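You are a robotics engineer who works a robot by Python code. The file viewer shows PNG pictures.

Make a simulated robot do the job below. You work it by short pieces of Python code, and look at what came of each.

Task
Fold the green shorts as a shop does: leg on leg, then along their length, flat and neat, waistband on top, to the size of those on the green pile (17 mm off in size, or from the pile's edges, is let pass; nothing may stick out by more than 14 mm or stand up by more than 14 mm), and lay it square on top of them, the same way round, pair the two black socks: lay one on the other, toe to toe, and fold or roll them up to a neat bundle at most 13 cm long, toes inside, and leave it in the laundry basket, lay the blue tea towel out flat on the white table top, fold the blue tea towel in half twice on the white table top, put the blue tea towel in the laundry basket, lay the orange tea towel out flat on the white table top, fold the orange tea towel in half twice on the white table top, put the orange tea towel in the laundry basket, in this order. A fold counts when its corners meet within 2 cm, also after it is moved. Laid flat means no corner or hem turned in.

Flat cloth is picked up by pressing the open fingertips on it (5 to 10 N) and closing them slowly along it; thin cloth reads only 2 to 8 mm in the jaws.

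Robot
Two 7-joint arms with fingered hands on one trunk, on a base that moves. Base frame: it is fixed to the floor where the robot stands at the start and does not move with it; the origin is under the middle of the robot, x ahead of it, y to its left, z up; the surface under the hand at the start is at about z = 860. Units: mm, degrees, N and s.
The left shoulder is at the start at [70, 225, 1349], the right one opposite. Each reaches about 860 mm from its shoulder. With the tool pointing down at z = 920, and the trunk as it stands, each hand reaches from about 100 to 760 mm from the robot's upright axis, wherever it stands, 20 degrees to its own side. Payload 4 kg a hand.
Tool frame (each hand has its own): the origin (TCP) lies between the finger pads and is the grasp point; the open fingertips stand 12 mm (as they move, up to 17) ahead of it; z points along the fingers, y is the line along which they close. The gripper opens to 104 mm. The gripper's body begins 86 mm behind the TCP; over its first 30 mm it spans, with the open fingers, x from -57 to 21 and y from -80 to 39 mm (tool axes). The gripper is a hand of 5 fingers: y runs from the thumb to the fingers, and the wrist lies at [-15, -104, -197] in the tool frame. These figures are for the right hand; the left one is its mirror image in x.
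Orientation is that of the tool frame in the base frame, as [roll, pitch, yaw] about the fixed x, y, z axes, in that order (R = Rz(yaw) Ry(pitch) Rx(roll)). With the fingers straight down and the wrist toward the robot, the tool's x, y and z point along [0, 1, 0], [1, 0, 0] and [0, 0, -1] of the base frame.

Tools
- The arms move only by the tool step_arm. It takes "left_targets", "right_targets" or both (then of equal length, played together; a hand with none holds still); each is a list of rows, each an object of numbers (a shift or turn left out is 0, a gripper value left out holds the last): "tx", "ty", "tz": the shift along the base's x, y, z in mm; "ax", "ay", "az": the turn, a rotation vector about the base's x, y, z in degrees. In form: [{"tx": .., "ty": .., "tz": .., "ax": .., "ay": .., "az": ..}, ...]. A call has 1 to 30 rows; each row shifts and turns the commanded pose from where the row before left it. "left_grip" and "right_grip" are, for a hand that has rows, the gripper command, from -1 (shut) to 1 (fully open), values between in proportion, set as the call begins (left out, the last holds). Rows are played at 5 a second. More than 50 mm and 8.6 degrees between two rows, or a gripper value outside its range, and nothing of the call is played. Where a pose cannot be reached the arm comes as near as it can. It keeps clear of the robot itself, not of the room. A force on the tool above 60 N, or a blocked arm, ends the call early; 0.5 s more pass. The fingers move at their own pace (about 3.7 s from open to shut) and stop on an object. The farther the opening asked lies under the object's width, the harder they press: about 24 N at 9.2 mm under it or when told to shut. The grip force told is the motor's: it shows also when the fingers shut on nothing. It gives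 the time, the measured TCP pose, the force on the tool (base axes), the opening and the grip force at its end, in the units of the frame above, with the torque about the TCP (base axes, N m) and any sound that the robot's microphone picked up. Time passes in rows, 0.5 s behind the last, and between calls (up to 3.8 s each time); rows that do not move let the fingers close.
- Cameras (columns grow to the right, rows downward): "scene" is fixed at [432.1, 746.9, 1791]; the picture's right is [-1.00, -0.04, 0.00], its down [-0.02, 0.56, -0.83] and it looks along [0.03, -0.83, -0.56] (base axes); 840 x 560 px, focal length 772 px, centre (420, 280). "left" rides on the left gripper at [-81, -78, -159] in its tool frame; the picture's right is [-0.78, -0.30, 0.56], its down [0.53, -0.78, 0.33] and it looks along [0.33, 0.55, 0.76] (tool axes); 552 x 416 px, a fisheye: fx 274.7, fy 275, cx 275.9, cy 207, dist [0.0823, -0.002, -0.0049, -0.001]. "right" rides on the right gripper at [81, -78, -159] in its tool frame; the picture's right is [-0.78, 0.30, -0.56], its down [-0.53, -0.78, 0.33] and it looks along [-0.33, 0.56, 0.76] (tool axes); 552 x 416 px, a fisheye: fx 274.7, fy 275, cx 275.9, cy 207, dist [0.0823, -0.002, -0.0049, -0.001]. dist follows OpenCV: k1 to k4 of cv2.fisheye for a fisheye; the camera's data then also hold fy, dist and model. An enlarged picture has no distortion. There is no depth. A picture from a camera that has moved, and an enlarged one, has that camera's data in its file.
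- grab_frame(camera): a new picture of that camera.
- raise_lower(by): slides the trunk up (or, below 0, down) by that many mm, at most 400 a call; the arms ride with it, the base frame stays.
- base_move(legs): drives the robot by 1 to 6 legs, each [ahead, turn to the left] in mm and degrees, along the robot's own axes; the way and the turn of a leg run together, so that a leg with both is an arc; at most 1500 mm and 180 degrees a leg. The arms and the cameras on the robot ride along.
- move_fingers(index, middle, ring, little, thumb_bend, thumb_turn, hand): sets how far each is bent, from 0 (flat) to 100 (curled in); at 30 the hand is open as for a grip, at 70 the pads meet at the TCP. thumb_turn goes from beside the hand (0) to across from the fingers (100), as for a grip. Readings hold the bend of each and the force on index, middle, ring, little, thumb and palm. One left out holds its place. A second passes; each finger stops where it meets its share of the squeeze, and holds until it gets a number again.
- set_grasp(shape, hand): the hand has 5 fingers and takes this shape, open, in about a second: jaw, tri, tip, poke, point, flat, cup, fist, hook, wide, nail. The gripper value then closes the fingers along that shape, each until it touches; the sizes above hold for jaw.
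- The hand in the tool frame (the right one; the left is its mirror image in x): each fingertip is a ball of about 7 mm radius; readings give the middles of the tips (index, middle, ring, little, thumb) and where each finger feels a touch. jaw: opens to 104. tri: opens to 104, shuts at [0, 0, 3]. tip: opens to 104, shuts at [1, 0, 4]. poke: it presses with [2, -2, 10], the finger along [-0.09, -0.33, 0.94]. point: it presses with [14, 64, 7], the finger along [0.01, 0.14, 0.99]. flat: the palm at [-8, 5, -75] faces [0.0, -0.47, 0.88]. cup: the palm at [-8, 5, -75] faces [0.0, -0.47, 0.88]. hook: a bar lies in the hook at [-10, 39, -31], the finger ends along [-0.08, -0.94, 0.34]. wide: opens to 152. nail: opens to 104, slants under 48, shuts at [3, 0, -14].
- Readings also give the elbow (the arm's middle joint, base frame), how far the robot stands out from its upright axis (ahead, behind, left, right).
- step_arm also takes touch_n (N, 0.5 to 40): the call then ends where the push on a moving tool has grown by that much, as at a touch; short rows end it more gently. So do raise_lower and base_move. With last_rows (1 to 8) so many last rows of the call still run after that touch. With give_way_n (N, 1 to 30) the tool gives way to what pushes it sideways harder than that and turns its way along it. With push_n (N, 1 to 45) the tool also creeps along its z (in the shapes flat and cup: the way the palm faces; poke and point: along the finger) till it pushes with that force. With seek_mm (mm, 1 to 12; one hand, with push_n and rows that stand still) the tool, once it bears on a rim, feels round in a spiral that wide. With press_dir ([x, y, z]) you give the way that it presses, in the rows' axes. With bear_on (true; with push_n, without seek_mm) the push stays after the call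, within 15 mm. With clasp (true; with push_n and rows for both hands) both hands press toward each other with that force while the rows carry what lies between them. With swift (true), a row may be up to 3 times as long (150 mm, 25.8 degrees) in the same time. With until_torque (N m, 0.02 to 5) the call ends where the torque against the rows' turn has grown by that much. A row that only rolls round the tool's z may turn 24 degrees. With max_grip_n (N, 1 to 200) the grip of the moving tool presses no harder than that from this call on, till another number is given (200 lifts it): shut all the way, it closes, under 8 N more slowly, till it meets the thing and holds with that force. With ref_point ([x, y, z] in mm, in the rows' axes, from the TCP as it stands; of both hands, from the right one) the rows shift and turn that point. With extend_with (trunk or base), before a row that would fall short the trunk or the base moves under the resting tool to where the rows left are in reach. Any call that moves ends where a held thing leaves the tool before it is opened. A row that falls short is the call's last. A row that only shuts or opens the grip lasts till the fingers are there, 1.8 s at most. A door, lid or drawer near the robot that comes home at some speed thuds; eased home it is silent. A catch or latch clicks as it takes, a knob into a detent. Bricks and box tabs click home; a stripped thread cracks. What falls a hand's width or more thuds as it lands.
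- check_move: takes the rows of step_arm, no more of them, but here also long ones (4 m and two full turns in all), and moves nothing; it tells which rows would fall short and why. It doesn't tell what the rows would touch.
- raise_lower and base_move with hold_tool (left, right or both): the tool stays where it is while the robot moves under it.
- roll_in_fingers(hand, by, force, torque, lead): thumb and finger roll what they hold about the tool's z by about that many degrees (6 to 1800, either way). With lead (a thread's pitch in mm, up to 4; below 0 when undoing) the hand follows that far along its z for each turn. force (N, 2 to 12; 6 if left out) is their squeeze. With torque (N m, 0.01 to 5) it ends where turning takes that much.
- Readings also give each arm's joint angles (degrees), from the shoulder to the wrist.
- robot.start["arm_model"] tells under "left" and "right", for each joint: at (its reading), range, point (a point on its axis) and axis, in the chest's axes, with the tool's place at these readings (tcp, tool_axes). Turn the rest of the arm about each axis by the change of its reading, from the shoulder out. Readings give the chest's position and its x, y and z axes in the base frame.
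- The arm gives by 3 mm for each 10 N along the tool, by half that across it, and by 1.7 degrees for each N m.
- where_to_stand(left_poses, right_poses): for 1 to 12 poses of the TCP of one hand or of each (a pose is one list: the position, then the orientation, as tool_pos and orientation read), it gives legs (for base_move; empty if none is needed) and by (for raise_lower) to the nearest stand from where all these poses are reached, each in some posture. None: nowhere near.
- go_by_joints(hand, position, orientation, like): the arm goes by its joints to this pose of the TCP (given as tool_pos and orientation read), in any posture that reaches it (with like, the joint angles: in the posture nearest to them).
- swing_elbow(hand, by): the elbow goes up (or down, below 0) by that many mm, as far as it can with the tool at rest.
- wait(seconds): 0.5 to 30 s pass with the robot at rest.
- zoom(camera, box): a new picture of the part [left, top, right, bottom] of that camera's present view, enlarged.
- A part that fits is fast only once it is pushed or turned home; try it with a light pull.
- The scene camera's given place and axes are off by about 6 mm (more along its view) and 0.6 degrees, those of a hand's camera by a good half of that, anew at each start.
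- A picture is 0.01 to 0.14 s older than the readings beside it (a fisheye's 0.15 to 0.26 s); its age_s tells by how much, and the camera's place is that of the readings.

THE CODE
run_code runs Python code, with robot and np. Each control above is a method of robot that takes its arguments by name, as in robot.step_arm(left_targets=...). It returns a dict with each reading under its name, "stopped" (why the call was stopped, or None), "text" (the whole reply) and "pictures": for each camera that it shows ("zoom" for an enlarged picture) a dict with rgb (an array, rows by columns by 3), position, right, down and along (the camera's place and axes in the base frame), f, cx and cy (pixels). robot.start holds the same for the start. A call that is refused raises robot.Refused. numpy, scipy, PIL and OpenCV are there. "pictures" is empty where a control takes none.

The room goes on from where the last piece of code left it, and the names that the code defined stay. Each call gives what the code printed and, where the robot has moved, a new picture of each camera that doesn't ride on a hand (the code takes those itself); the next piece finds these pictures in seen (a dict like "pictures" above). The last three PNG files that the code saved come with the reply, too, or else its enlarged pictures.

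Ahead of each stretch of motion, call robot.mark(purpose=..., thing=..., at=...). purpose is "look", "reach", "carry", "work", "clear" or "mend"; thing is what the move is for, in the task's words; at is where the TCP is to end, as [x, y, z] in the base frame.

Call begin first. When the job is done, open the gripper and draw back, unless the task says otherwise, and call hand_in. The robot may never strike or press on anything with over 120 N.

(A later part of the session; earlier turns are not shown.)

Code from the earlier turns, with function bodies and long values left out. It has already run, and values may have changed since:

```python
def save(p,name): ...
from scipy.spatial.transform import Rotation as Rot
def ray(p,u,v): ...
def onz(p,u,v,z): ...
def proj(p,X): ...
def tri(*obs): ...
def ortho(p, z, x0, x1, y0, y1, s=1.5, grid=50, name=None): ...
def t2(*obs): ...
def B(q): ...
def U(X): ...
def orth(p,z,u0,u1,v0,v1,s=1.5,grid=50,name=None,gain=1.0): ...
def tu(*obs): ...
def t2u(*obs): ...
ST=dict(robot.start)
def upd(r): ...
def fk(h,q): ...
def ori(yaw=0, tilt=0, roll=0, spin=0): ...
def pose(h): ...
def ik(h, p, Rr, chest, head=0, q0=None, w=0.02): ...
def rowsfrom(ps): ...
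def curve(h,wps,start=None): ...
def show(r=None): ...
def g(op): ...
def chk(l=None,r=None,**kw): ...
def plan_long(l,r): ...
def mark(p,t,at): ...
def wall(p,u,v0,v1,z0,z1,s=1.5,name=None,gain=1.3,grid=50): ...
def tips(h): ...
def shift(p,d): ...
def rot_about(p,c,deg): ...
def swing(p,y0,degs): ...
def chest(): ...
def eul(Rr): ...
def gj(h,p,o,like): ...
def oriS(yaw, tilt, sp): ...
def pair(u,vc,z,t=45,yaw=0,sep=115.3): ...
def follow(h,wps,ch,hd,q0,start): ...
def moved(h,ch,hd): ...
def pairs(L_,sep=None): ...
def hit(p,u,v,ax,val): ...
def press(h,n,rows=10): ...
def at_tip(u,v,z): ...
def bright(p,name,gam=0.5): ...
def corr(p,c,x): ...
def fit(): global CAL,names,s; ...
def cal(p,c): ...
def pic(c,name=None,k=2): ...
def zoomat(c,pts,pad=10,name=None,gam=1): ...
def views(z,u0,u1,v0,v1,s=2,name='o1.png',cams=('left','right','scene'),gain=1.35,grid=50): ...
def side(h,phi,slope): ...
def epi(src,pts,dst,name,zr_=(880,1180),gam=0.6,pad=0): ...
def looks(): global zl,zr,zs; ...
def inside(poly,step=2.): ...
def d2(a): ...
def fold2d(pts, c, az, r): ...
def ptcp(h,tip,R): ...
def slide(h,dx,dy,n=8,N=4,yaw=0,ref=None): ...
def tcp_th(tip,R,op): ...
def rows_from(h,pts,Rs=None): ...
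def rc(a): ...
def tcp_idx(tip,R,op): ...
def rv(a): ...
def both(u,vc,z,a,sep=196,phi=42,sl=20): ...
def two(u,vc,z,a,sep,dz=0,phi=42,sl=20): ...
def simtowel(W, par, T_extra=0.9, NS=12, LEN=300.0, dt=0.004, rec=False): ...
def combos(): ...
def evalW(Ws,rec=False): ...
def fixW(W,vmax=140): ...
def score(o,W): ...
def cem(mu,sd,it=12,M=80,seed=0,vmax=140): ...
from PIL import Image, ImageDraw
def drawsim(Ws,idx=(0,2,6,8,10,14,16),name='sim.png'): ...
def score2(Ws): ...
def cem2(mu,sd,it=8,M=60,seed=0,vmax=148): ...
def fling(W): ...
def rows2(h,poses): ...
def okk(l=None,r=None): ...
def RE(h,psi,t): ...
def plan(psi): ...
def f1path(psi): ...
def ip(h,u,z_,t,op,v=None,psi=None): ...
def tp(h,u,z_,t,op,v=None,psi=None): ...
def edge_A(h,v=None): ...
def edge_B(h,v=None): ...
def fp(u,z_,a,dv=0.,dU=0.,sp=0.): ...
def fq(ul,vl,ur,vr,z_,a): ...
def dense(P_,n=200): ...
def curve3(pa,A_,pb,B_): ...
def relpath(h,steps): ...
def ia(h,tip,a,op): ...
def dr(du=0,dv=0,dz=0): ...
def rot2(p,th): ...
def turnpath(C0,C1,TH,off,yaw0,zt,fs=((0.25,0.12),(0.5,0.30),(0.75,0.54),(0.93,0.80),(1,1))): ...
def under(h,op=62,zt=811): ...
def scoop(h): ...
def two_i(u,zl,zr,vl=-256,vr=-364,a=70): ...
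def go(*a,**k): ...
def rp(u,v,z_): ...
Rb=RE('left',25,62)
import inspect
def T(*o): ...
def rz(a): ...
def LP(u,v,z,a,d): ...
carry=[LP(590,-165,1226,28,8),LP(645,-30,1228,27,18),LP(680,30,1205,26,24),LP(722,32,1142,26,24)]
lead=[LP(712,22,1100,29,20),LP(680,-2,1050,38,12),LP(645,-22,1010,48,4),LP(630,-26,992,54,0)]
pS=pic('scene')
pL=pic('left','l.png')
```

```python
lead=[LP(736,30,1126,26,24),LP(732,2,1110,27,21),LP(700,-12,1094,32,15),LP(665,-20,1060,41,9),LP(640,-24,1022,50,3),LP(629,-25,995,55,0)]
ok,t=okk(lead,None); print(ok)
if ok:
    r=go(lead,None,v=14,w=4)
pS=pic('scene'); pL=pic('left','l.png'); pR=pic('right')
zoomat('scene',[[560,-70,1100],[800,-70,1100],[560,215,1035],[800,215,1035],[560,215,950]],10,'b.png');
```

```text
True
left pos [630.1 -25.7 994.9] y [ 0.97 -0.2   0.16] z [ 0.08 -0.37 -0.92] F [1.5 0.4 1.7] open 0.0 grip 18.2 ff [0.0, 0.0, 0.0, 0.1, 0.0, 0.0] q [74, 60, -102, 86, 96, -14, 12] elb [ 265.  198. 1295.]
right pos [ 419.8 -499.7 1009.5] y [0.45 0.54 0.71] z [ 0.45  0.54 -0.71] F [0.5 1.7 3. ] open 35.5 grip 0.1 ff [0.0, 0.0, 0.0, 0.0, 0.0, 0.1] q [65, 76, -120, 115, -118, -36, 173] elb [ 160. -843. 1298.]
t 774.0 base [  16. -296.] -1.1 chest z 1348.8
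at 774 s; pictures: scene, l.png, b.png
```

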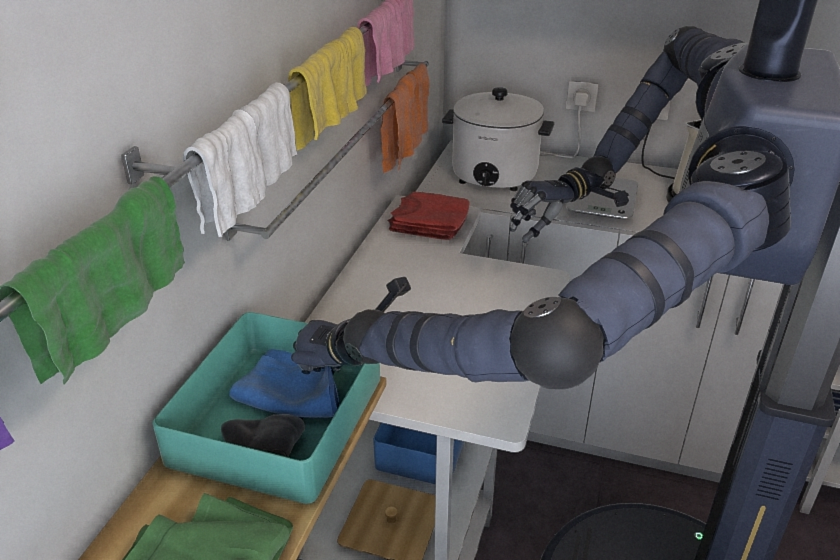

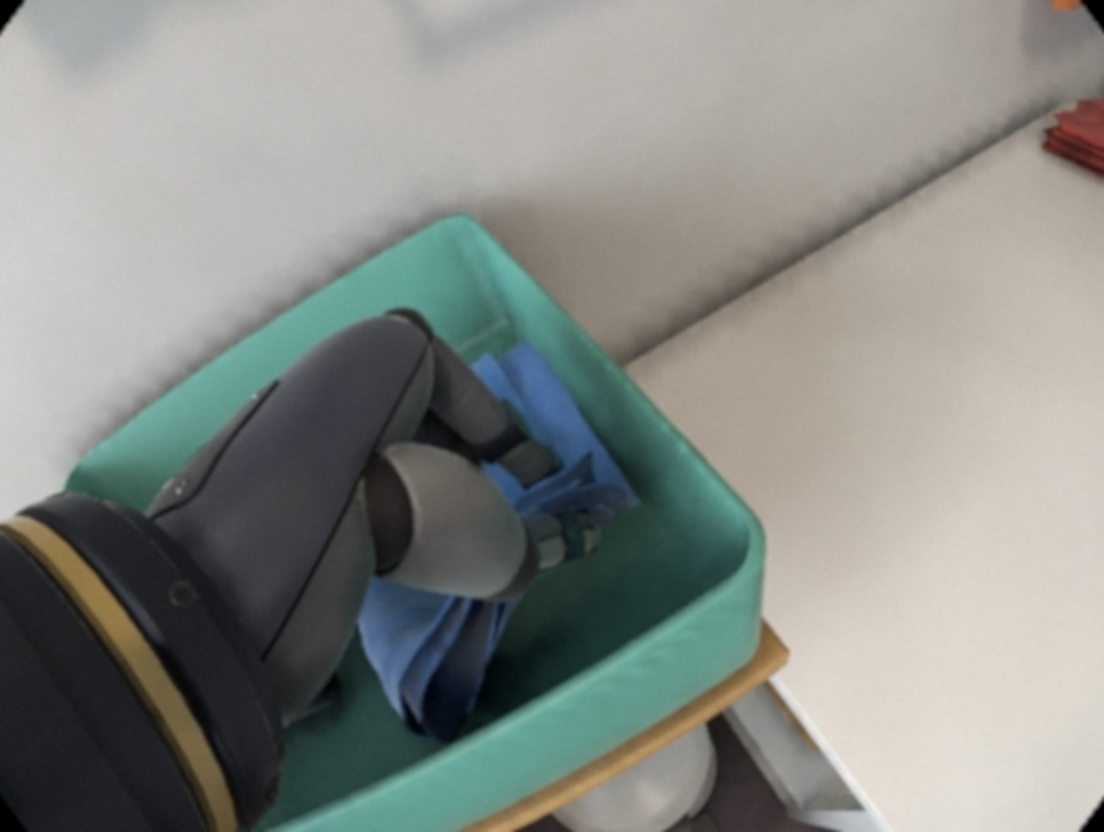

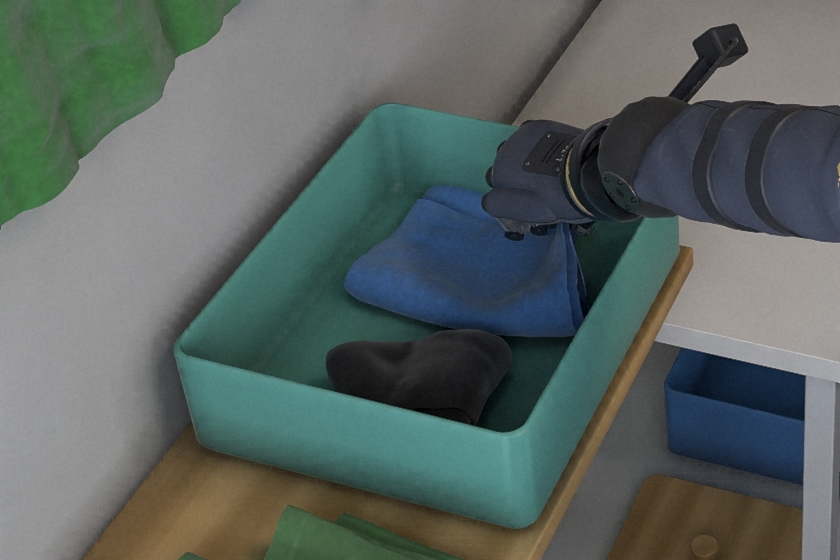

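```python
zS=zoomat('scene',[[570,-60,1000],[790,-60,1000],[570,110,955],[790,110,955]],3,'b.png',0.8)
zL=zoomat('left',[[590,-60,1010],[780,-60,960],[590,90,955],[780,20,955]],8,'c.png',0.7)
zL2=zoomat('left',[[610,-60,1015],[650,-60,960],[610,0,1015],[650,0,955]],12,'d.png',0.6)
```

```text
at 774 s; pictures: b.png, c.png, d.png
```

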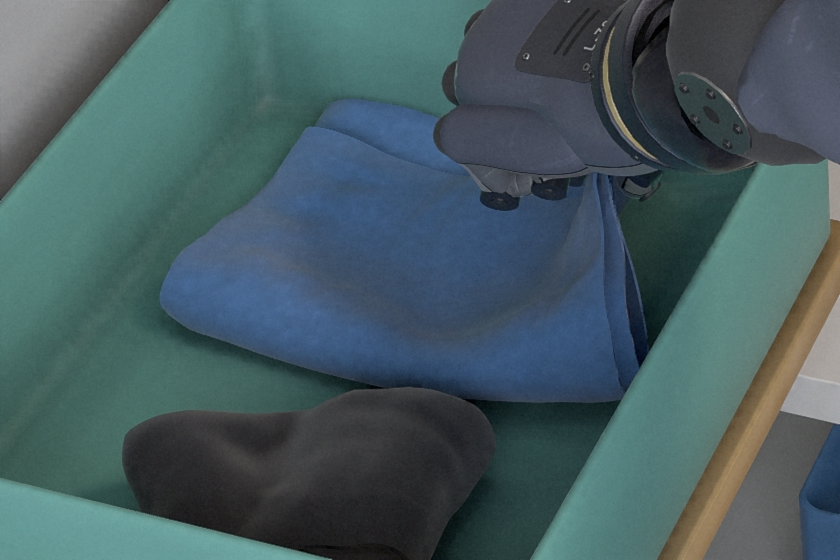

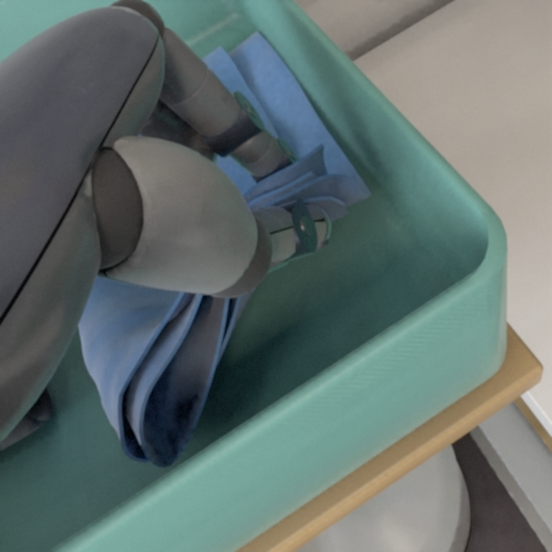

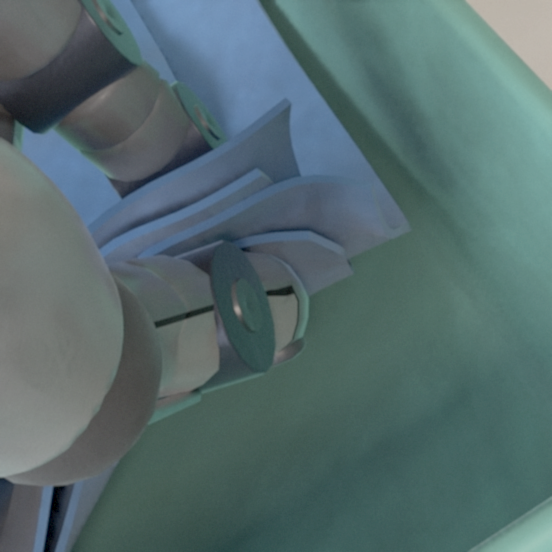

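```python
a,e=tu((zS,331,102),(zL,258,32)); print('bottom far',a,e)
b,e=tu((zS,306,128),(zL,220,47)); print('top far',b,e, np.linalg.norm(a-b))
print('FL',hit(zS,165,300,2,968),'apex',hit(zS,625,400,2,965),hit(zL,160,465,2,965))
for nm,px in dict(top=(289,100),second=(262,170),third=(410,230),bottom=(352,272)).items():
    print(nm,[hit(zL2,*px,2,z) for z in (1010,995,980,965)])
print(tips('left'))
```

```text
bottom far [763.  -59.9 962.6] [0.5, 0.5]
top far [760.9 -36.6 968.7] [0.4, 0.4] 24.176641619546754
FL [765.  63. 968.] apex [593.  57. 965.] [591.  58. 965.]
top [array([ 634.,  -44., 1010.]), array([646., -47., 995.]), array([657., -49., 980.]), array([668., -51., 965.])]
second [array([ 627.,  -36., 1010.]), array([637., -37., 995.]), array([648., -39., 980.]), array([659., -40., 965.])]
third [array([ 608.,  -47., 1010.]), array([616., -49., 995.]), array([625., -52., 980.]), array([633., -54., 965.])]
bottom [array([ 607.,  -38., 1010.]), array([615., -39., 995.]), array([624., -41., 980.]), array([633., -42., 965.])]
[[ 635.7  -30.4  991.5]
 [ 624.9    3.7 1046. ]
 [ 627.1   22.2 1046. ]
 [ 627.6   35.1 1046.1]
 [ 621.6  -25.6  989.6]]
at 774 s; pictures: none, as the robot has not moved
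```

```python
mark('clear','blue tea towel',[650,-5,1050])
p0,R_=pose('left')
r=go([(p0+[-2,0,-1],R_)],None,lg=g(20),n=4,quiet=True)
up=[LP(622,-22,1015,55,0),LP(628,-12,1040,52,0),LP(655,5,1055,45,0)]
ok,t=okk(up,None); print(ok)
r=go(up,None,v=14,w=4)
pL=pic('left','l.png')
zS=zoomat('scene',[[570,-60,1000],[790,-60,1000],[570,110,955],[790,110,955]],3,'b.png',0.8)
zL2=zoomat('left',[[570,-65,985],[650,-65,960],[570,0,985],[650,0,955]],12,'d.png',0.6)
```

```text
True
left pos [ 655.     5.1 1054.3] y [ 0.92 -0.2   0.33] z [ 0.23 -0.38 -0.9 ] F [-0.3 -0.2  0.6] open 20.3 grip 0.2 ff [0.1, 0.0, 0.1, 0.0, 0.0, 0.0] q [71, 65, -92, 87, 106, -13, -5] elb [ 242.  212. 1298.]
right pos [ 419.8 -499.6 1009.6] y [0.45 0.54 0.71] z [ 0.45  0.54 -0.71] F [0.5 1.7 2.9] open 35.5 grip 0.0 ff [0.0, 0.1, 0.0, 0.0, 0.0, 0.0] q [65, 76, -120, 115, -118, -36, 173] elb [ 160. -843. 1298.]
t 778.0 base [  16. -296.] -1.1 chest z 1348.8
at 778 s; pictures: scene, l.png, b.png, d.png
```

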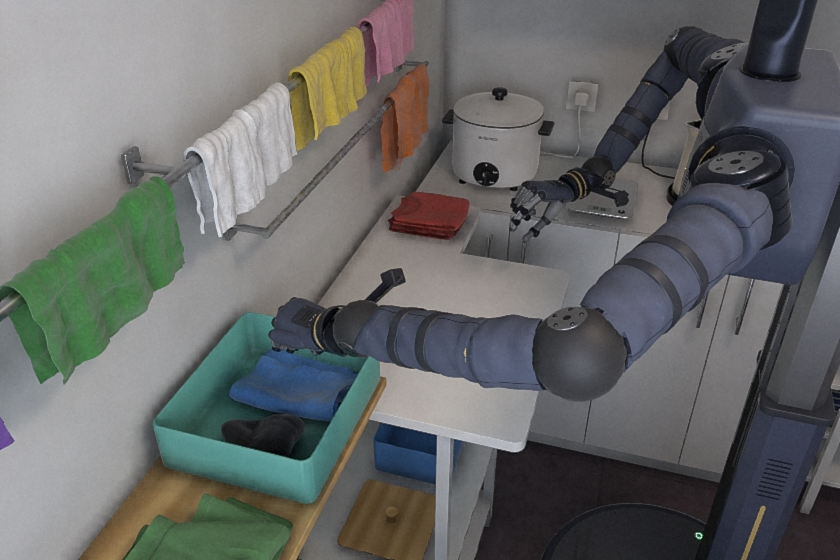

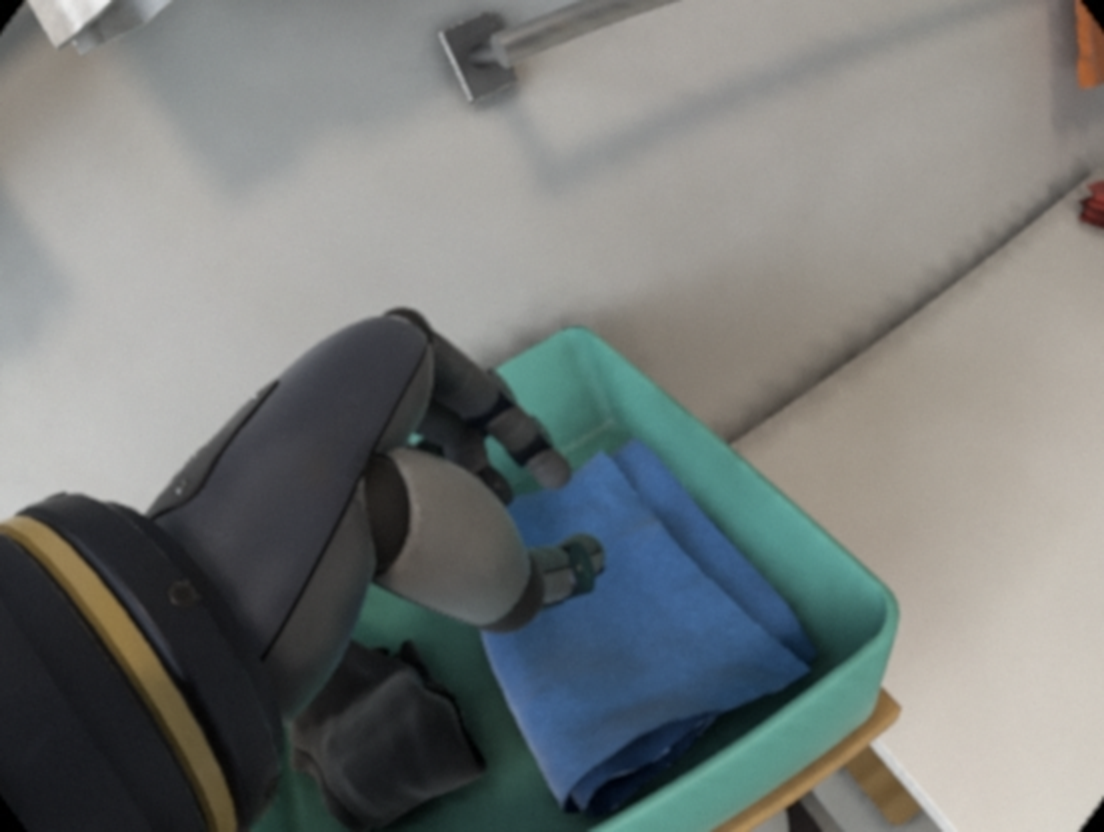

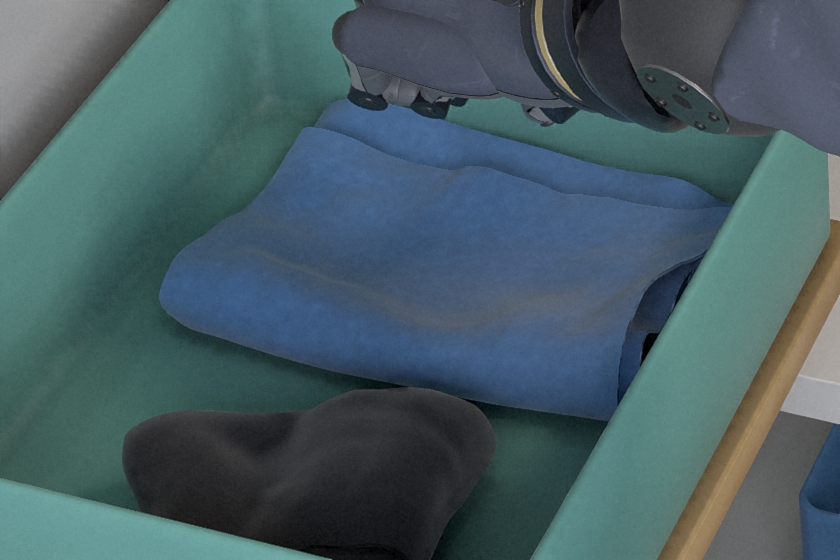

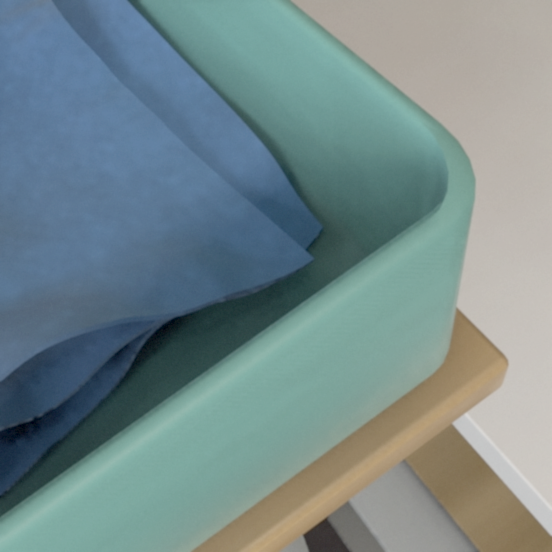

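```python
for nm,px in dict(top=(313,260),third=(322,228)).items():
    print(nm,[hit(zL2,*px,2,z) for z in (985,978,970,962)])
print(tu((zL2,313,260),(zS,738,207)))
zL=zoomat('left',[[575,-65,975],[780,-65,960],[575,60,955],[780,20,955]],6,'c.png',0.7)
zS2=zoomat('scene',[[575,-62,985],[660,-62,985],[575,20,955],[660,20,955]],2,'d.png',0.7)
im=np.hstack([orth(zL,966,570,790,-70,100,3,gain=1.4,grid=20),orth(zS,966,570,790,-70,100,3,gain=1.4,grid=20)]); Image.fromarray(im).save('o1.png')
```

```text
top [array([582., -41., 985.]), array([584., -43., 978.]), array([587., -45., 970.]), array([589., -46., 962.])]
third [array([586., -48., 985.]), array([589., -50., 978.]), array([591., -52., 970.]), array([594., -54., 962.])]
(array([588.9, -44.7, 968.6]), [1.8, 1.8])
at 778 s; pictures: c.png, d.png, o1.png
```

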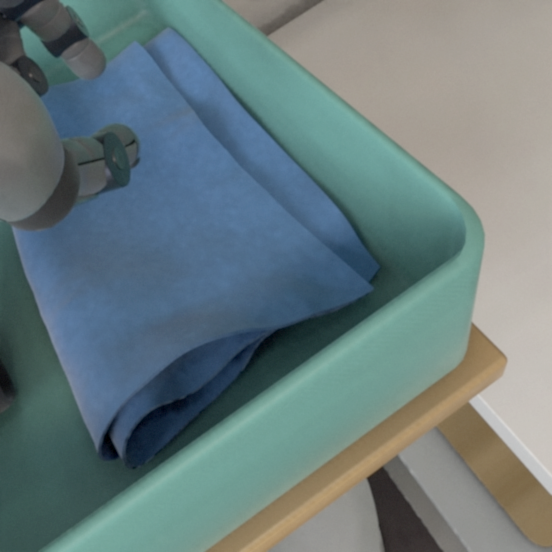

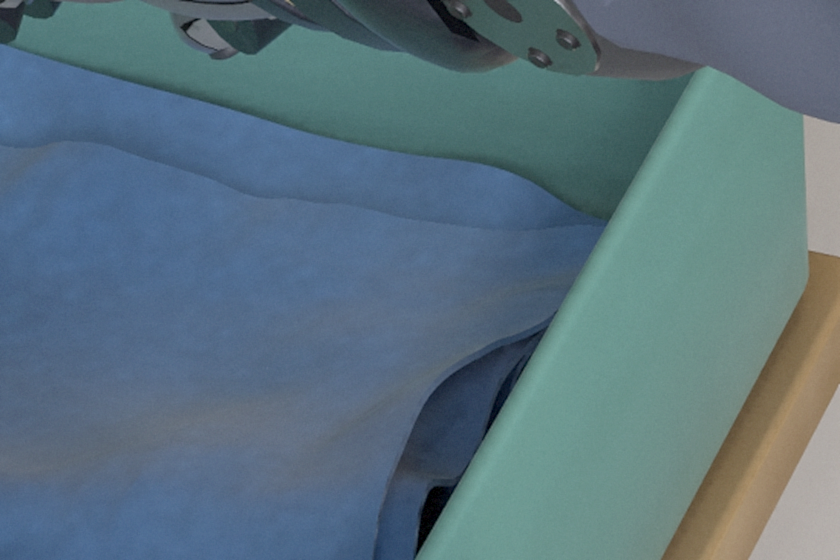

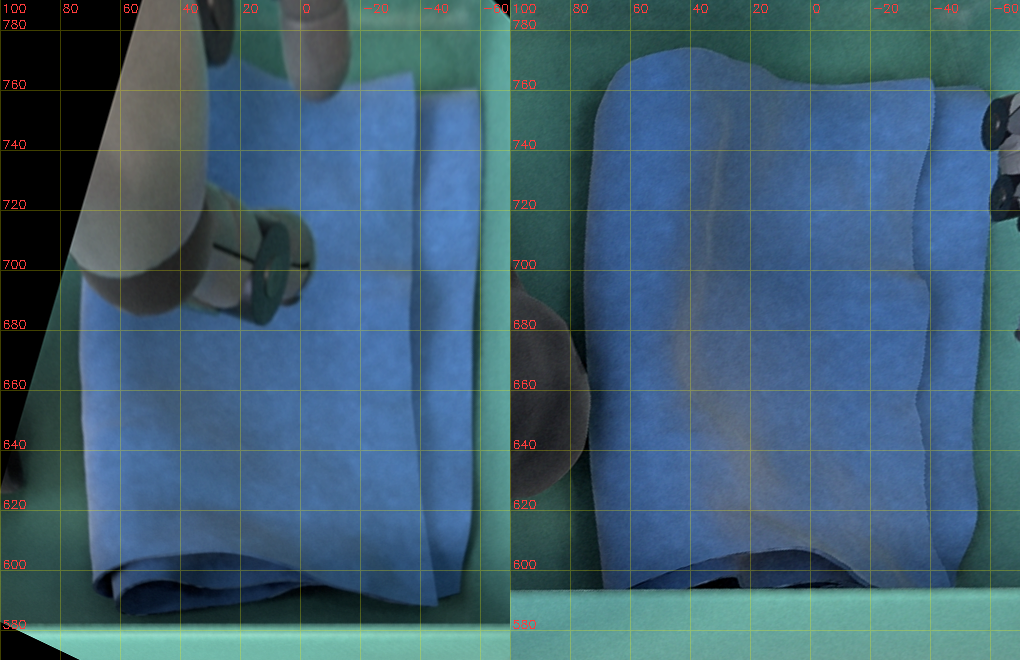

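```python
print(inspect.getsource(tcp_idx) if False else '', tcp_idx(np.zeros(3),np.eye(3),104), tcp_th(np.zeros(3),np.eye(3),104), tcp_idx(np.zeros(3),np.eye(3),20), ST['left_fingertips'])
def twotip(I,T,h='left',op=104):
    I=np.array(I,float);T=np.array(T,float)
    sx=-1 if h=='left' else 1
    i=np.array([6*sx,7+op/2,3.]); t=np.array([0,-8-op/2,2.])
    d=I-T; yaw=np.degrees(np.arctan2(d[1],d[0])); tilt=np.degrees(np.arctan2(d[2],np.hypot(d[0],d[1])))
    yaw-=np.degrees(np.arctan2(i[0]-t[0],i[1]-t[1]))
    R_=ori(yaw,tilt); return ((I+T)/2-R_@(i+t)/2,R_)
SS=[twotip((742,73,1030),(624,55,1030)),twotip((742,73,987),(624,54,987)),twotip((744,54,974),(625,50,974))]
print([(p.round(),R_[:,1].round(2)) for p,R_ in SS]); print(okk(SS,None))
```

```text
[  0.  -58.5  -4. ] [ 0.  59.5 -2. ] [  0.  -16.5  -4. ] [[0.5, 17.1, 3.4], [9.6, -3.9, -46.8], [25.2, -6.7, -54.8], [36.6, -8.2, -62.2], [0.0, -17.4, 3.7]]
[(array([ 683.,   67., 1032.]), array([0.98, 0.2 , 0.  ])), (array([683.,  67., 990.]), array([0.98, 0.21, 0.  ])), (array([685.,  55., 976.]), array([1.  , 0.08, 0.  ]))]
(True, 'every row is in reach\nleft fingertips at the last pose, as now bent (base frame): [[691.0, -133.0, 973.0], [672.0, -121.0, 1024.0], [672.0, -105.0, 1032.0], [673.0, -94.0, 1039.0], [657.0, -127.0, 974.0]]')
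at 778 s; pictures: scene
```

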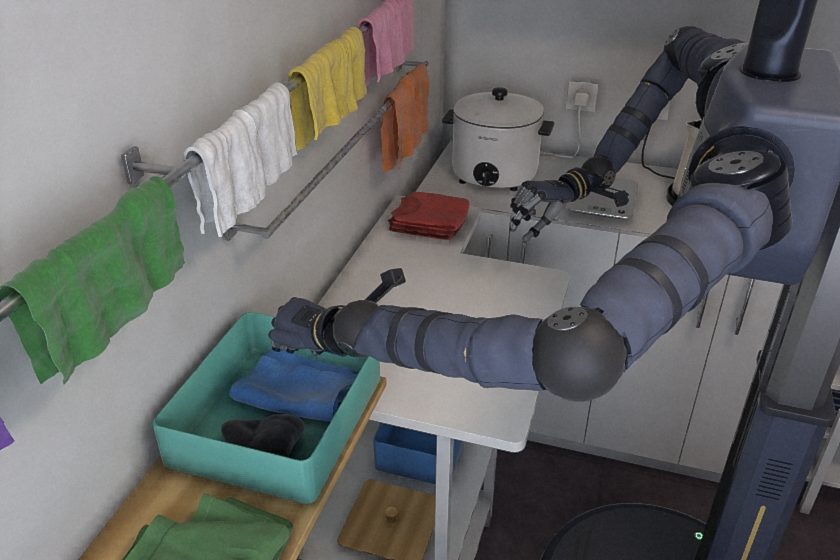

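```python
def twotip(I,T,op=104):
    I=np.array(I,float);T=np.array(T,float)
    i=np.array([0,6.5+op/2,4.]); t=np.array([0,-7.5-op/2,2.])
    d=I-T; yaw=np.degrees(np.arctan2(d[1],d[0])); tilt=np.degrees(np.arctan2(d[2],np.hypot(d[0],d[1])))
    R_=ori(yaw,tilt+1); return ((I+T)/2-R_@(i+t)/2,R_)
SS=[twotip((742,73,1025),(624,55,1025)),twotip((742,73,987),(624,54,987)),twotip((744,54,975),(625,50,975))]
mark('work','blue tea towel',SS[-1][0])
r=go([SS[0]],None,lg=1,n=13,quiet=True); print(tips('left')[[0,4]],ST['left_opening'])
if not r.get('stopped') and ST['left_opening']>97:
    r=go(SS[1:],None,v=8,w=2,quiet=True); print(tips('left')[[0,4]])
    r=upd(robot.step_arm(left_targets=[dr(0,0,-2.5)]*5,touch_n=6)); show(r); print(tips('left')[[0,4]])
zS=zoomat('scene',[[570,-60,1000],[790,-60,1000],[570,110,955],[790,110,955]],3,'b.png',0.8)
zL=zoomat('left',[[575,-65,975],[780,-65,960],[575,60,955],[780,60,955]],6,'c.png',0.7)
im=np.hstack([orth(zL,966,570,790,-70,100,3,gain=1.4,grid=20),orth(zS,966,570,790,-70,100,3,gain=1.4,grid=20)]); Image.fromarray(im).save('o1.png')
```

```text
[[ 740.2   73.3 1029.3]
 [ 625.1   54.2 1027. ]] 91.7
at 782 s; pictures: scene, b.png, c.png, o1.png
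```

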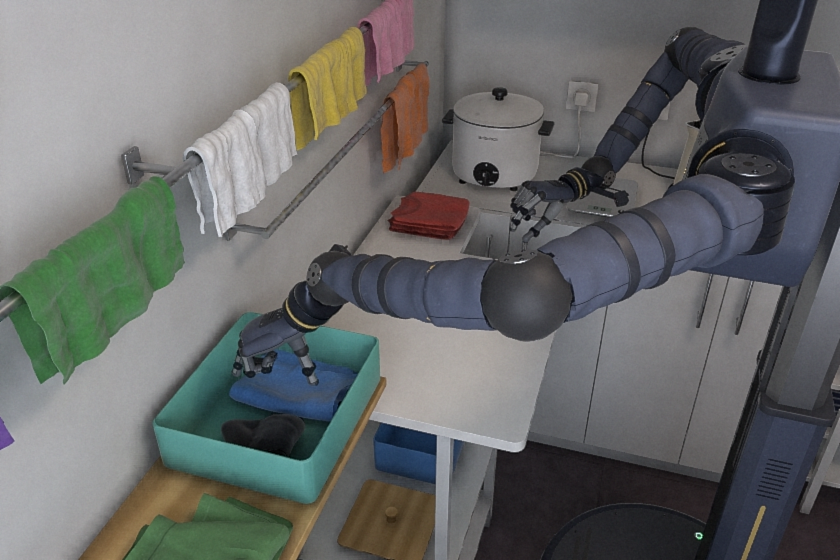

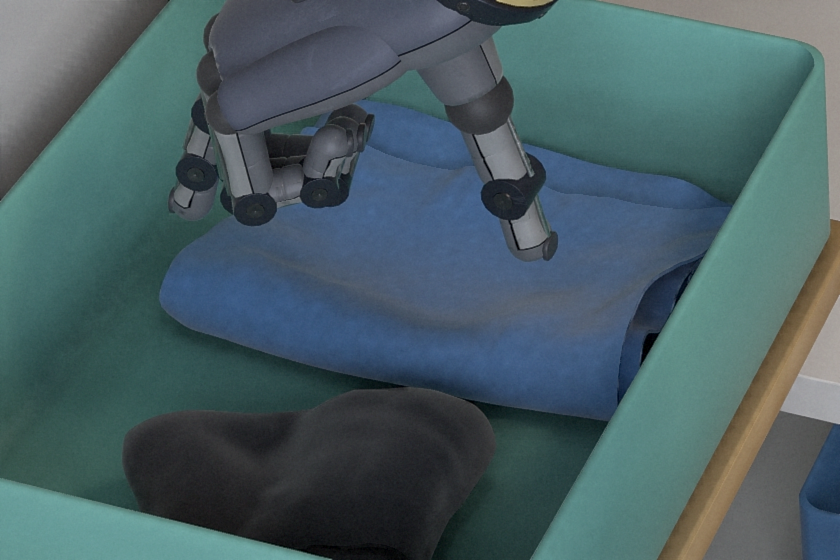

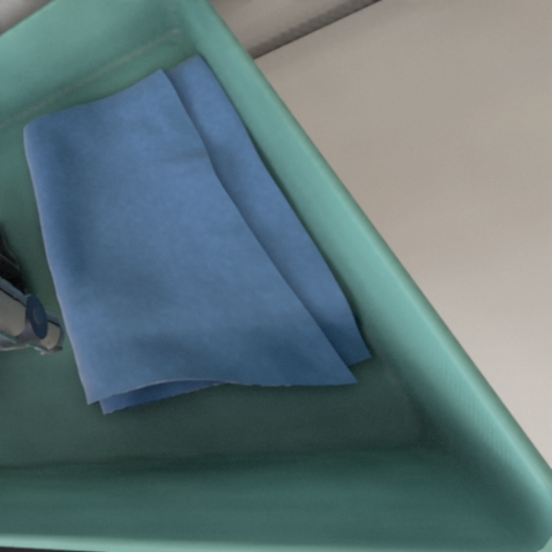

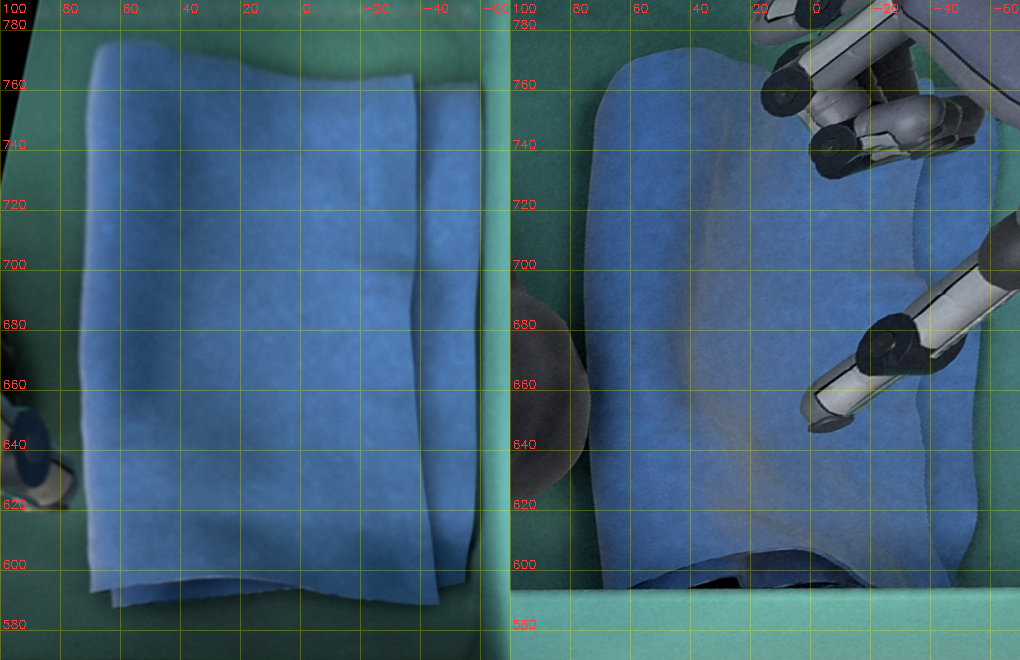

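```python
upd(robot.wait(seconds=0.5)) if False else None
ft=np.array(ST['left_fingertips']); i_,t_=ft[0],ft[4]; print(i_,t_)
def twotip2(I,T,i=i_,t=t_):
    I=np.array(I,float);T=np.array(T,float)
    d=I-T; yaw=np.degrees(np.arctan2(d[1],d[0])); tilt=np.degrees(np.arctan2(d[2],np.hypot(d[0],d[1])))
    e=i-t; R_=ori(yaw-np.degrees(np.arctan2(e[0],e[1])),tilt+np.degrees(np.arctan2(e[2],e[1]))); return ((I+T)/2-R_@(i+t)/2,R_)
SS=[twotip2((741,73,987),(625,54,987)),twotip2((743,54,975),(626,50,975))]
r=go(SS,None,v=8,w=2,quiet=True); print(tips('left')[[0,4]],ST['left_opening'])
if not r.get('stopped'):
    r=upd(robot.step_arm(left_targets=[dr(0,0,-2.5)]*5,touch_n=6)); show(r); print(tips('left')[[0,4]])
zS=zoomat('scene',[[570,-60,1000],[790,-60,1000],[570,110,955],[790,110,955]],3,'b.png',0.8)
zL=zoomat('left',[[575,-65,975],[780,-65,960],[575,60,955],[780,60,955]],6,'c.png',0.7)
im=np.hstack([orth(zL,966,570,790,-70,100,3,gain=1.4,grid=20),orth(zS,966,570,790,-70,100,3,gain=1.4,grid=20)]); Image.fromarray(im).save('o1.png')
```

```text
[ 0.5 57.6  1.2] [ -0.7 -59.1   1.3]
[[743.2  54.1 974.6]
 [626.6  50.1 974.9]] 91.7
left pos [685.6  51.7 966.1] y [1.   0.03 0.  ] z [ 0.  0. -1.] F [0.3 0.2 6.6] open 91.0 grip 0.0 ff [0.1, 0.1, 0.0, 0.0, 0.0, 0.0] q [81, 49, -109, 71, 64, -32, 45] elb [ 320.  156. 1303.]
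right pos [ 419.1 -500.  1009.7] y [0.45 0.54 0.71] z [ 0.45  0.54 -0.71] F [0.1 2.1 3.5] open 35.5 grip 0.0 ff [0.1, 0.1, 0.0, 0.0, 0.0, 0.0] q [65, 76, -120, 116, -118, -36, 173] elb [ 159. -843. 1297.]
t 788.2 base [  16. -296.] -1.1 chest z 1347.3
[[743.2  53.7 964.9]
 [625.9  50.8 965.1]]
at 789 s; pictures: scene, b.png, c.png, o1.png
```

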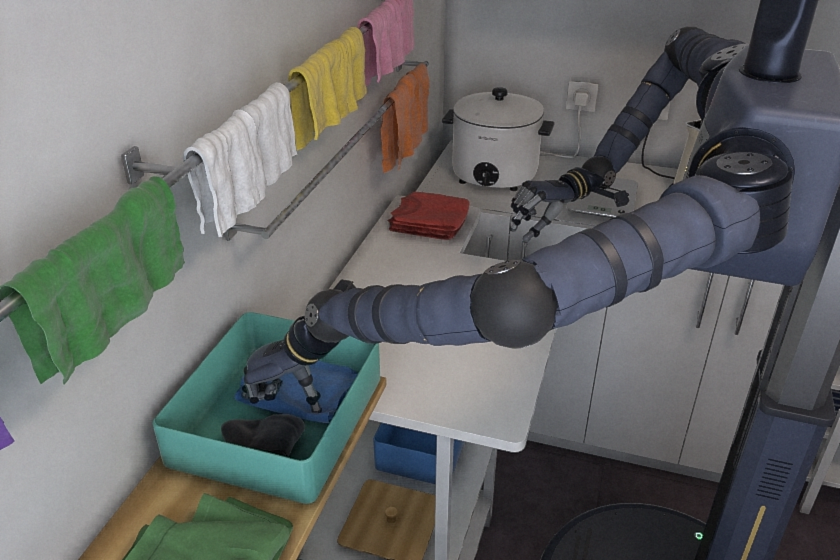

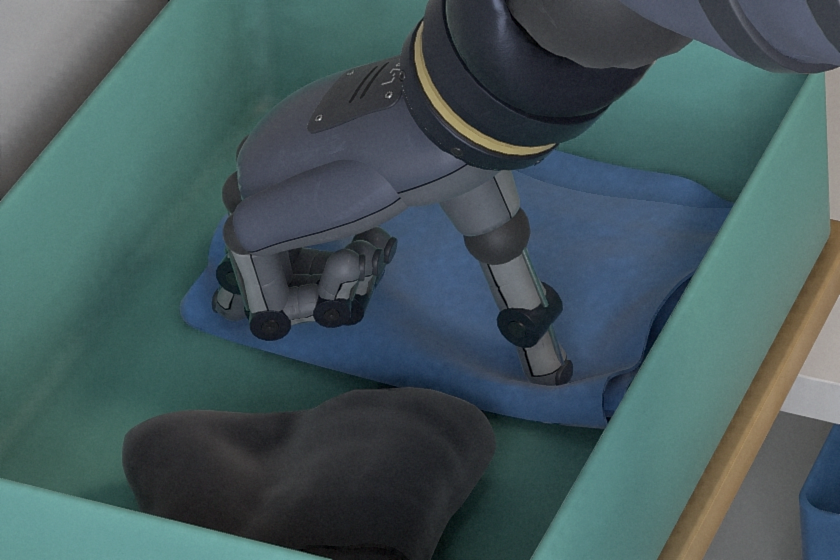

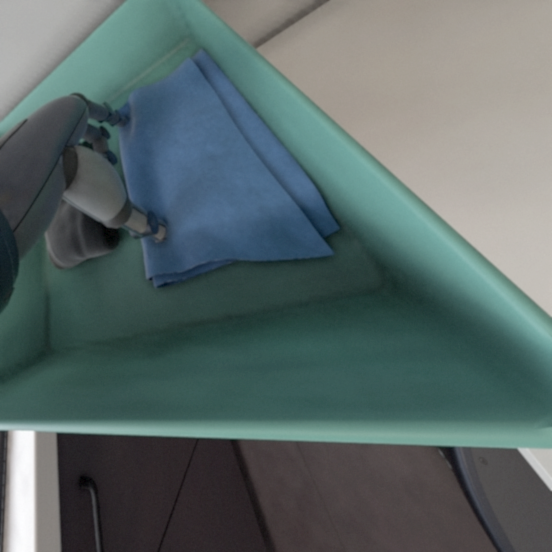

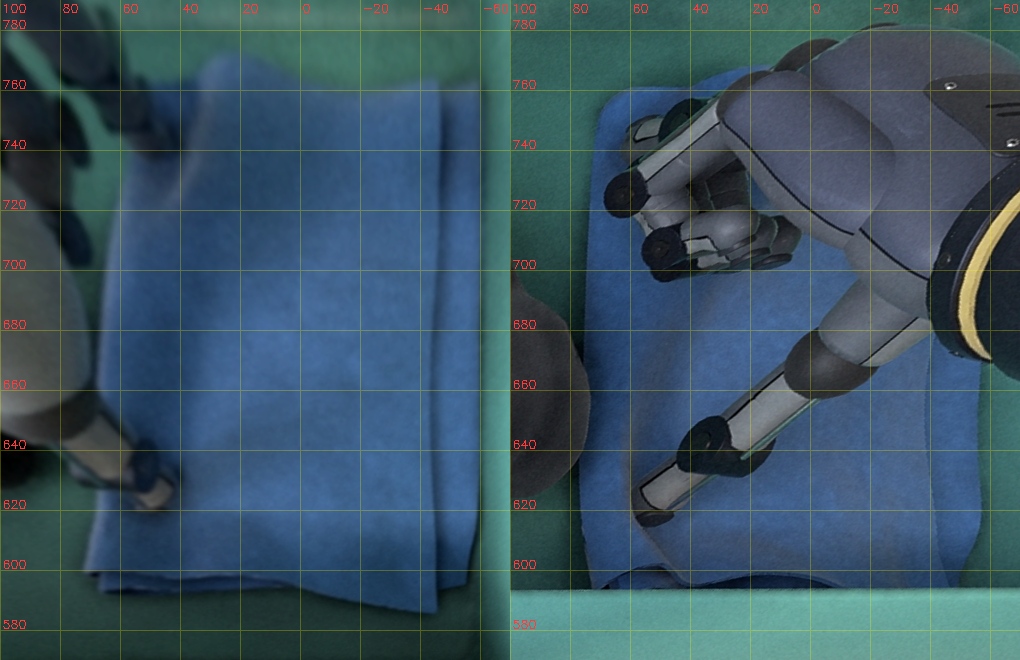

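```python
p0,R_=pose('left')
W=[(p0+d,R_) for d in ([0,0,8],[2,-7,13],[3,-13,19],[3,-14,36],[-2,-5,70],[-10,5,100])]
mark('work','blue tea towel',W[-1][0])
r=go(W[:4],None,v=6,quiet=True,ease=False); r=go(W[4:],None,v=22)
zS=zoomat('scene',[[570,-60,1000],[790,-60,1000],[570,110,955],[790,110,955]],3,'b.png',0.8)
zL=zoomat('left',[[575,-65,975],[780,-65,960],[575,60,955],[780,60,955]],6,'c.png',0.7)
im=np.hstack([orth(zL,963,570,790,-70,100,3,gain=1.4,grid=20),orth(zS,963,570,790,-70,100,3,gain=1.4,grid=20)]); Image.fromarray(im).save('o1.png')
```

```text
left pos [ 675.4   57.1 1066.6] y [ 1.    0.03 -0.  ] z [-0. -0. -1.] F [ 2.2 -1.2  0.1] open 101.4 grip 0.1 ff [0.1, 0.1, 0.1, 0.0, 0.1, 0.1] q [91, 56, -107, 82, 69, -43, 40] elb [ 294.  183. 1347.]
right pos [ 419.7 -499.5 1009.6] y [0.45 0.54 0.71] z [ 0.45  0.54 -0.71] F [0.3 2.4 2.9] open 35.5 grip 0.1 ff [0.1, 0.0, 0.1, 0.1, 0.0, 0.0] q [65, 76, -120, 115, -118, -36, 173] elb [ 160. -843. 1298.]
t 792.4 base [  16. -296.] -1.1 chest z 1348.6
at 792 s; pictures: scene, b.png, c.png, o1.png
```

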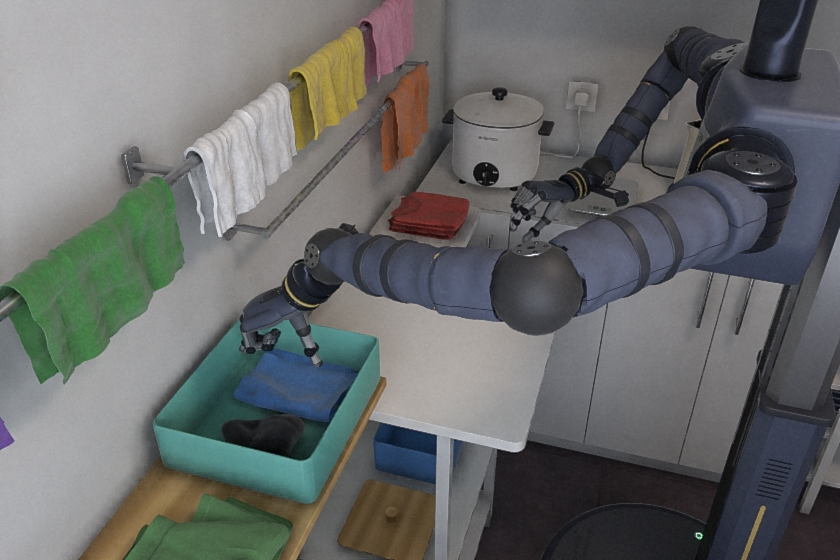

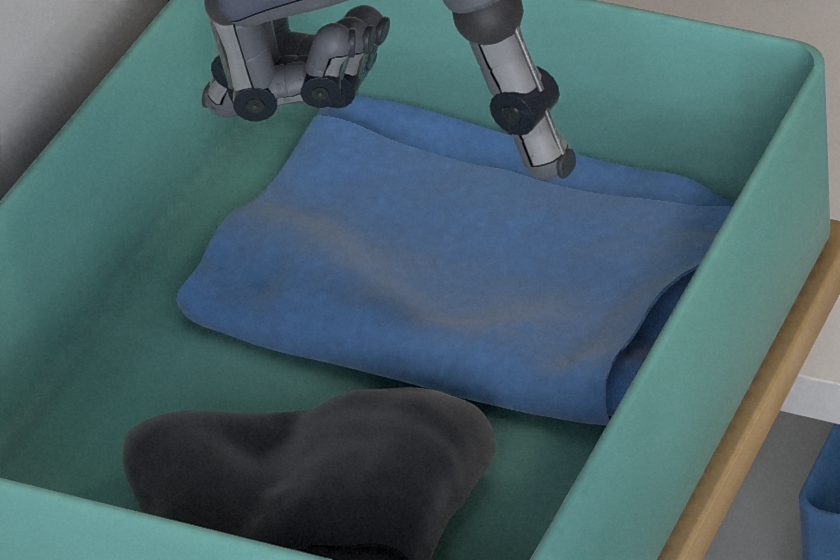

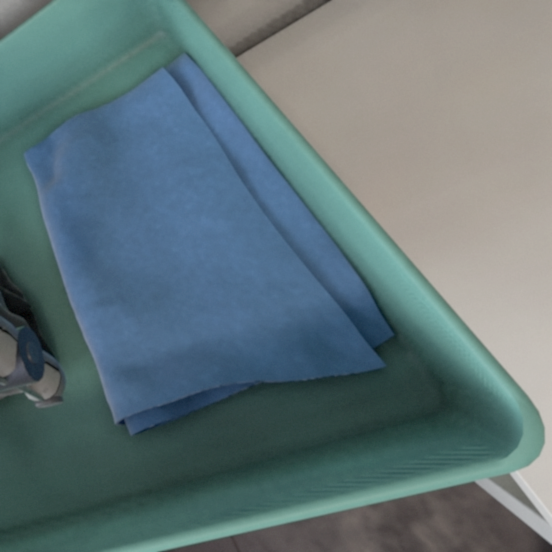

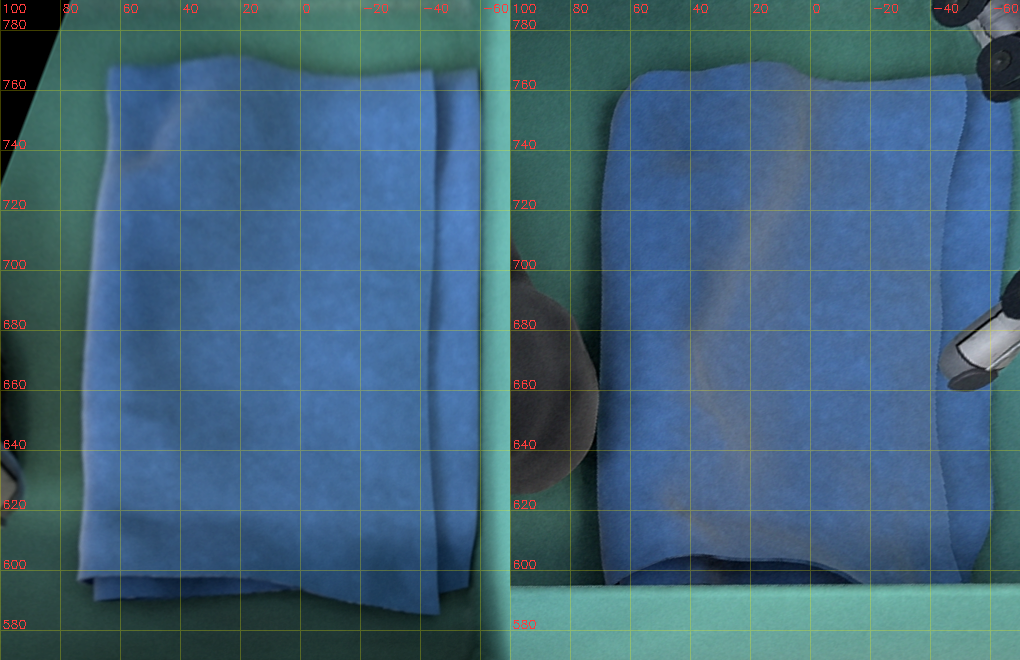

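```python
ft=np.array(ST['left_fingertips']); t_=ft[4]; print(t_,ft[0])
Rt=ori(0,9)
def th(u,v,z): return (np.array([u,v,z],float)-Rt@t_,Rt)
A=[th(614,0,1020),th(612,-12,980)]
mark('work','blue tea towel',th(613,-27,965)[0])
ok,t=okk(A+[th(612,-12,963),th(613,-27,963)],None); print(ok)
r=go(A,None,v=22,w=4,quiet=True); print(tips('left')[[0,4]])
r=upd(robot.step_arm(left_targets=[dr(0,0,-4)]*4+[dr(0,0,-2)],touch_n=5)); show(r); print(tips('left')[[0,4]])
zS=zoomat('scene',[[570,-60,1000],[790,-60,1000],[570,110,955],[790,110,955]],3,'b.png',0.8)
zL=zoomat('left',[[575,-65,975],[780,-65,960],[575,60,955],[780,60,955]],6,'c.png',0.7)
```

```text
[  0.1 -59.3   2.7] [-1.1 55.7  2.4]
True
[[725.6 -13.9 998.1]
 [612.1 -12.  979.5]]
left pos [670.9 -13.  976. ] y [ 0.99 -0.    0.16] z [ 0.16  0.   -0.99] F [0.9 0.2 5.7] open 101.4 grip 0.0 ff [0.0, 0.1, 0.1, 0.1, 0.0, 0.0] q [77, 51, -106, 86, 32, -36, 74] elb [ 311.  163. 1293.]
right pos [ 419.4 -499.8 1009.6] y [0.45 0.54 0.71] z [ 0.45  0.54 -0.71] F [0.1 1.9 3.2] open 35.5 grip 0.1 ff [0.0, 0.0, 0.0, 0.1, 0.0, 0.0] q [65, 76, -120, 115, -118, -36, 173] elb [ 160. -843. 1298.]
t 795.6 base [  16. -296.] -1.1 chest z 1348.4
[[726.2 -14.3 982.4]
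 [611.9 -13.4 963.2]]
at 796 s; pictures: scene, b.png, c.png
```

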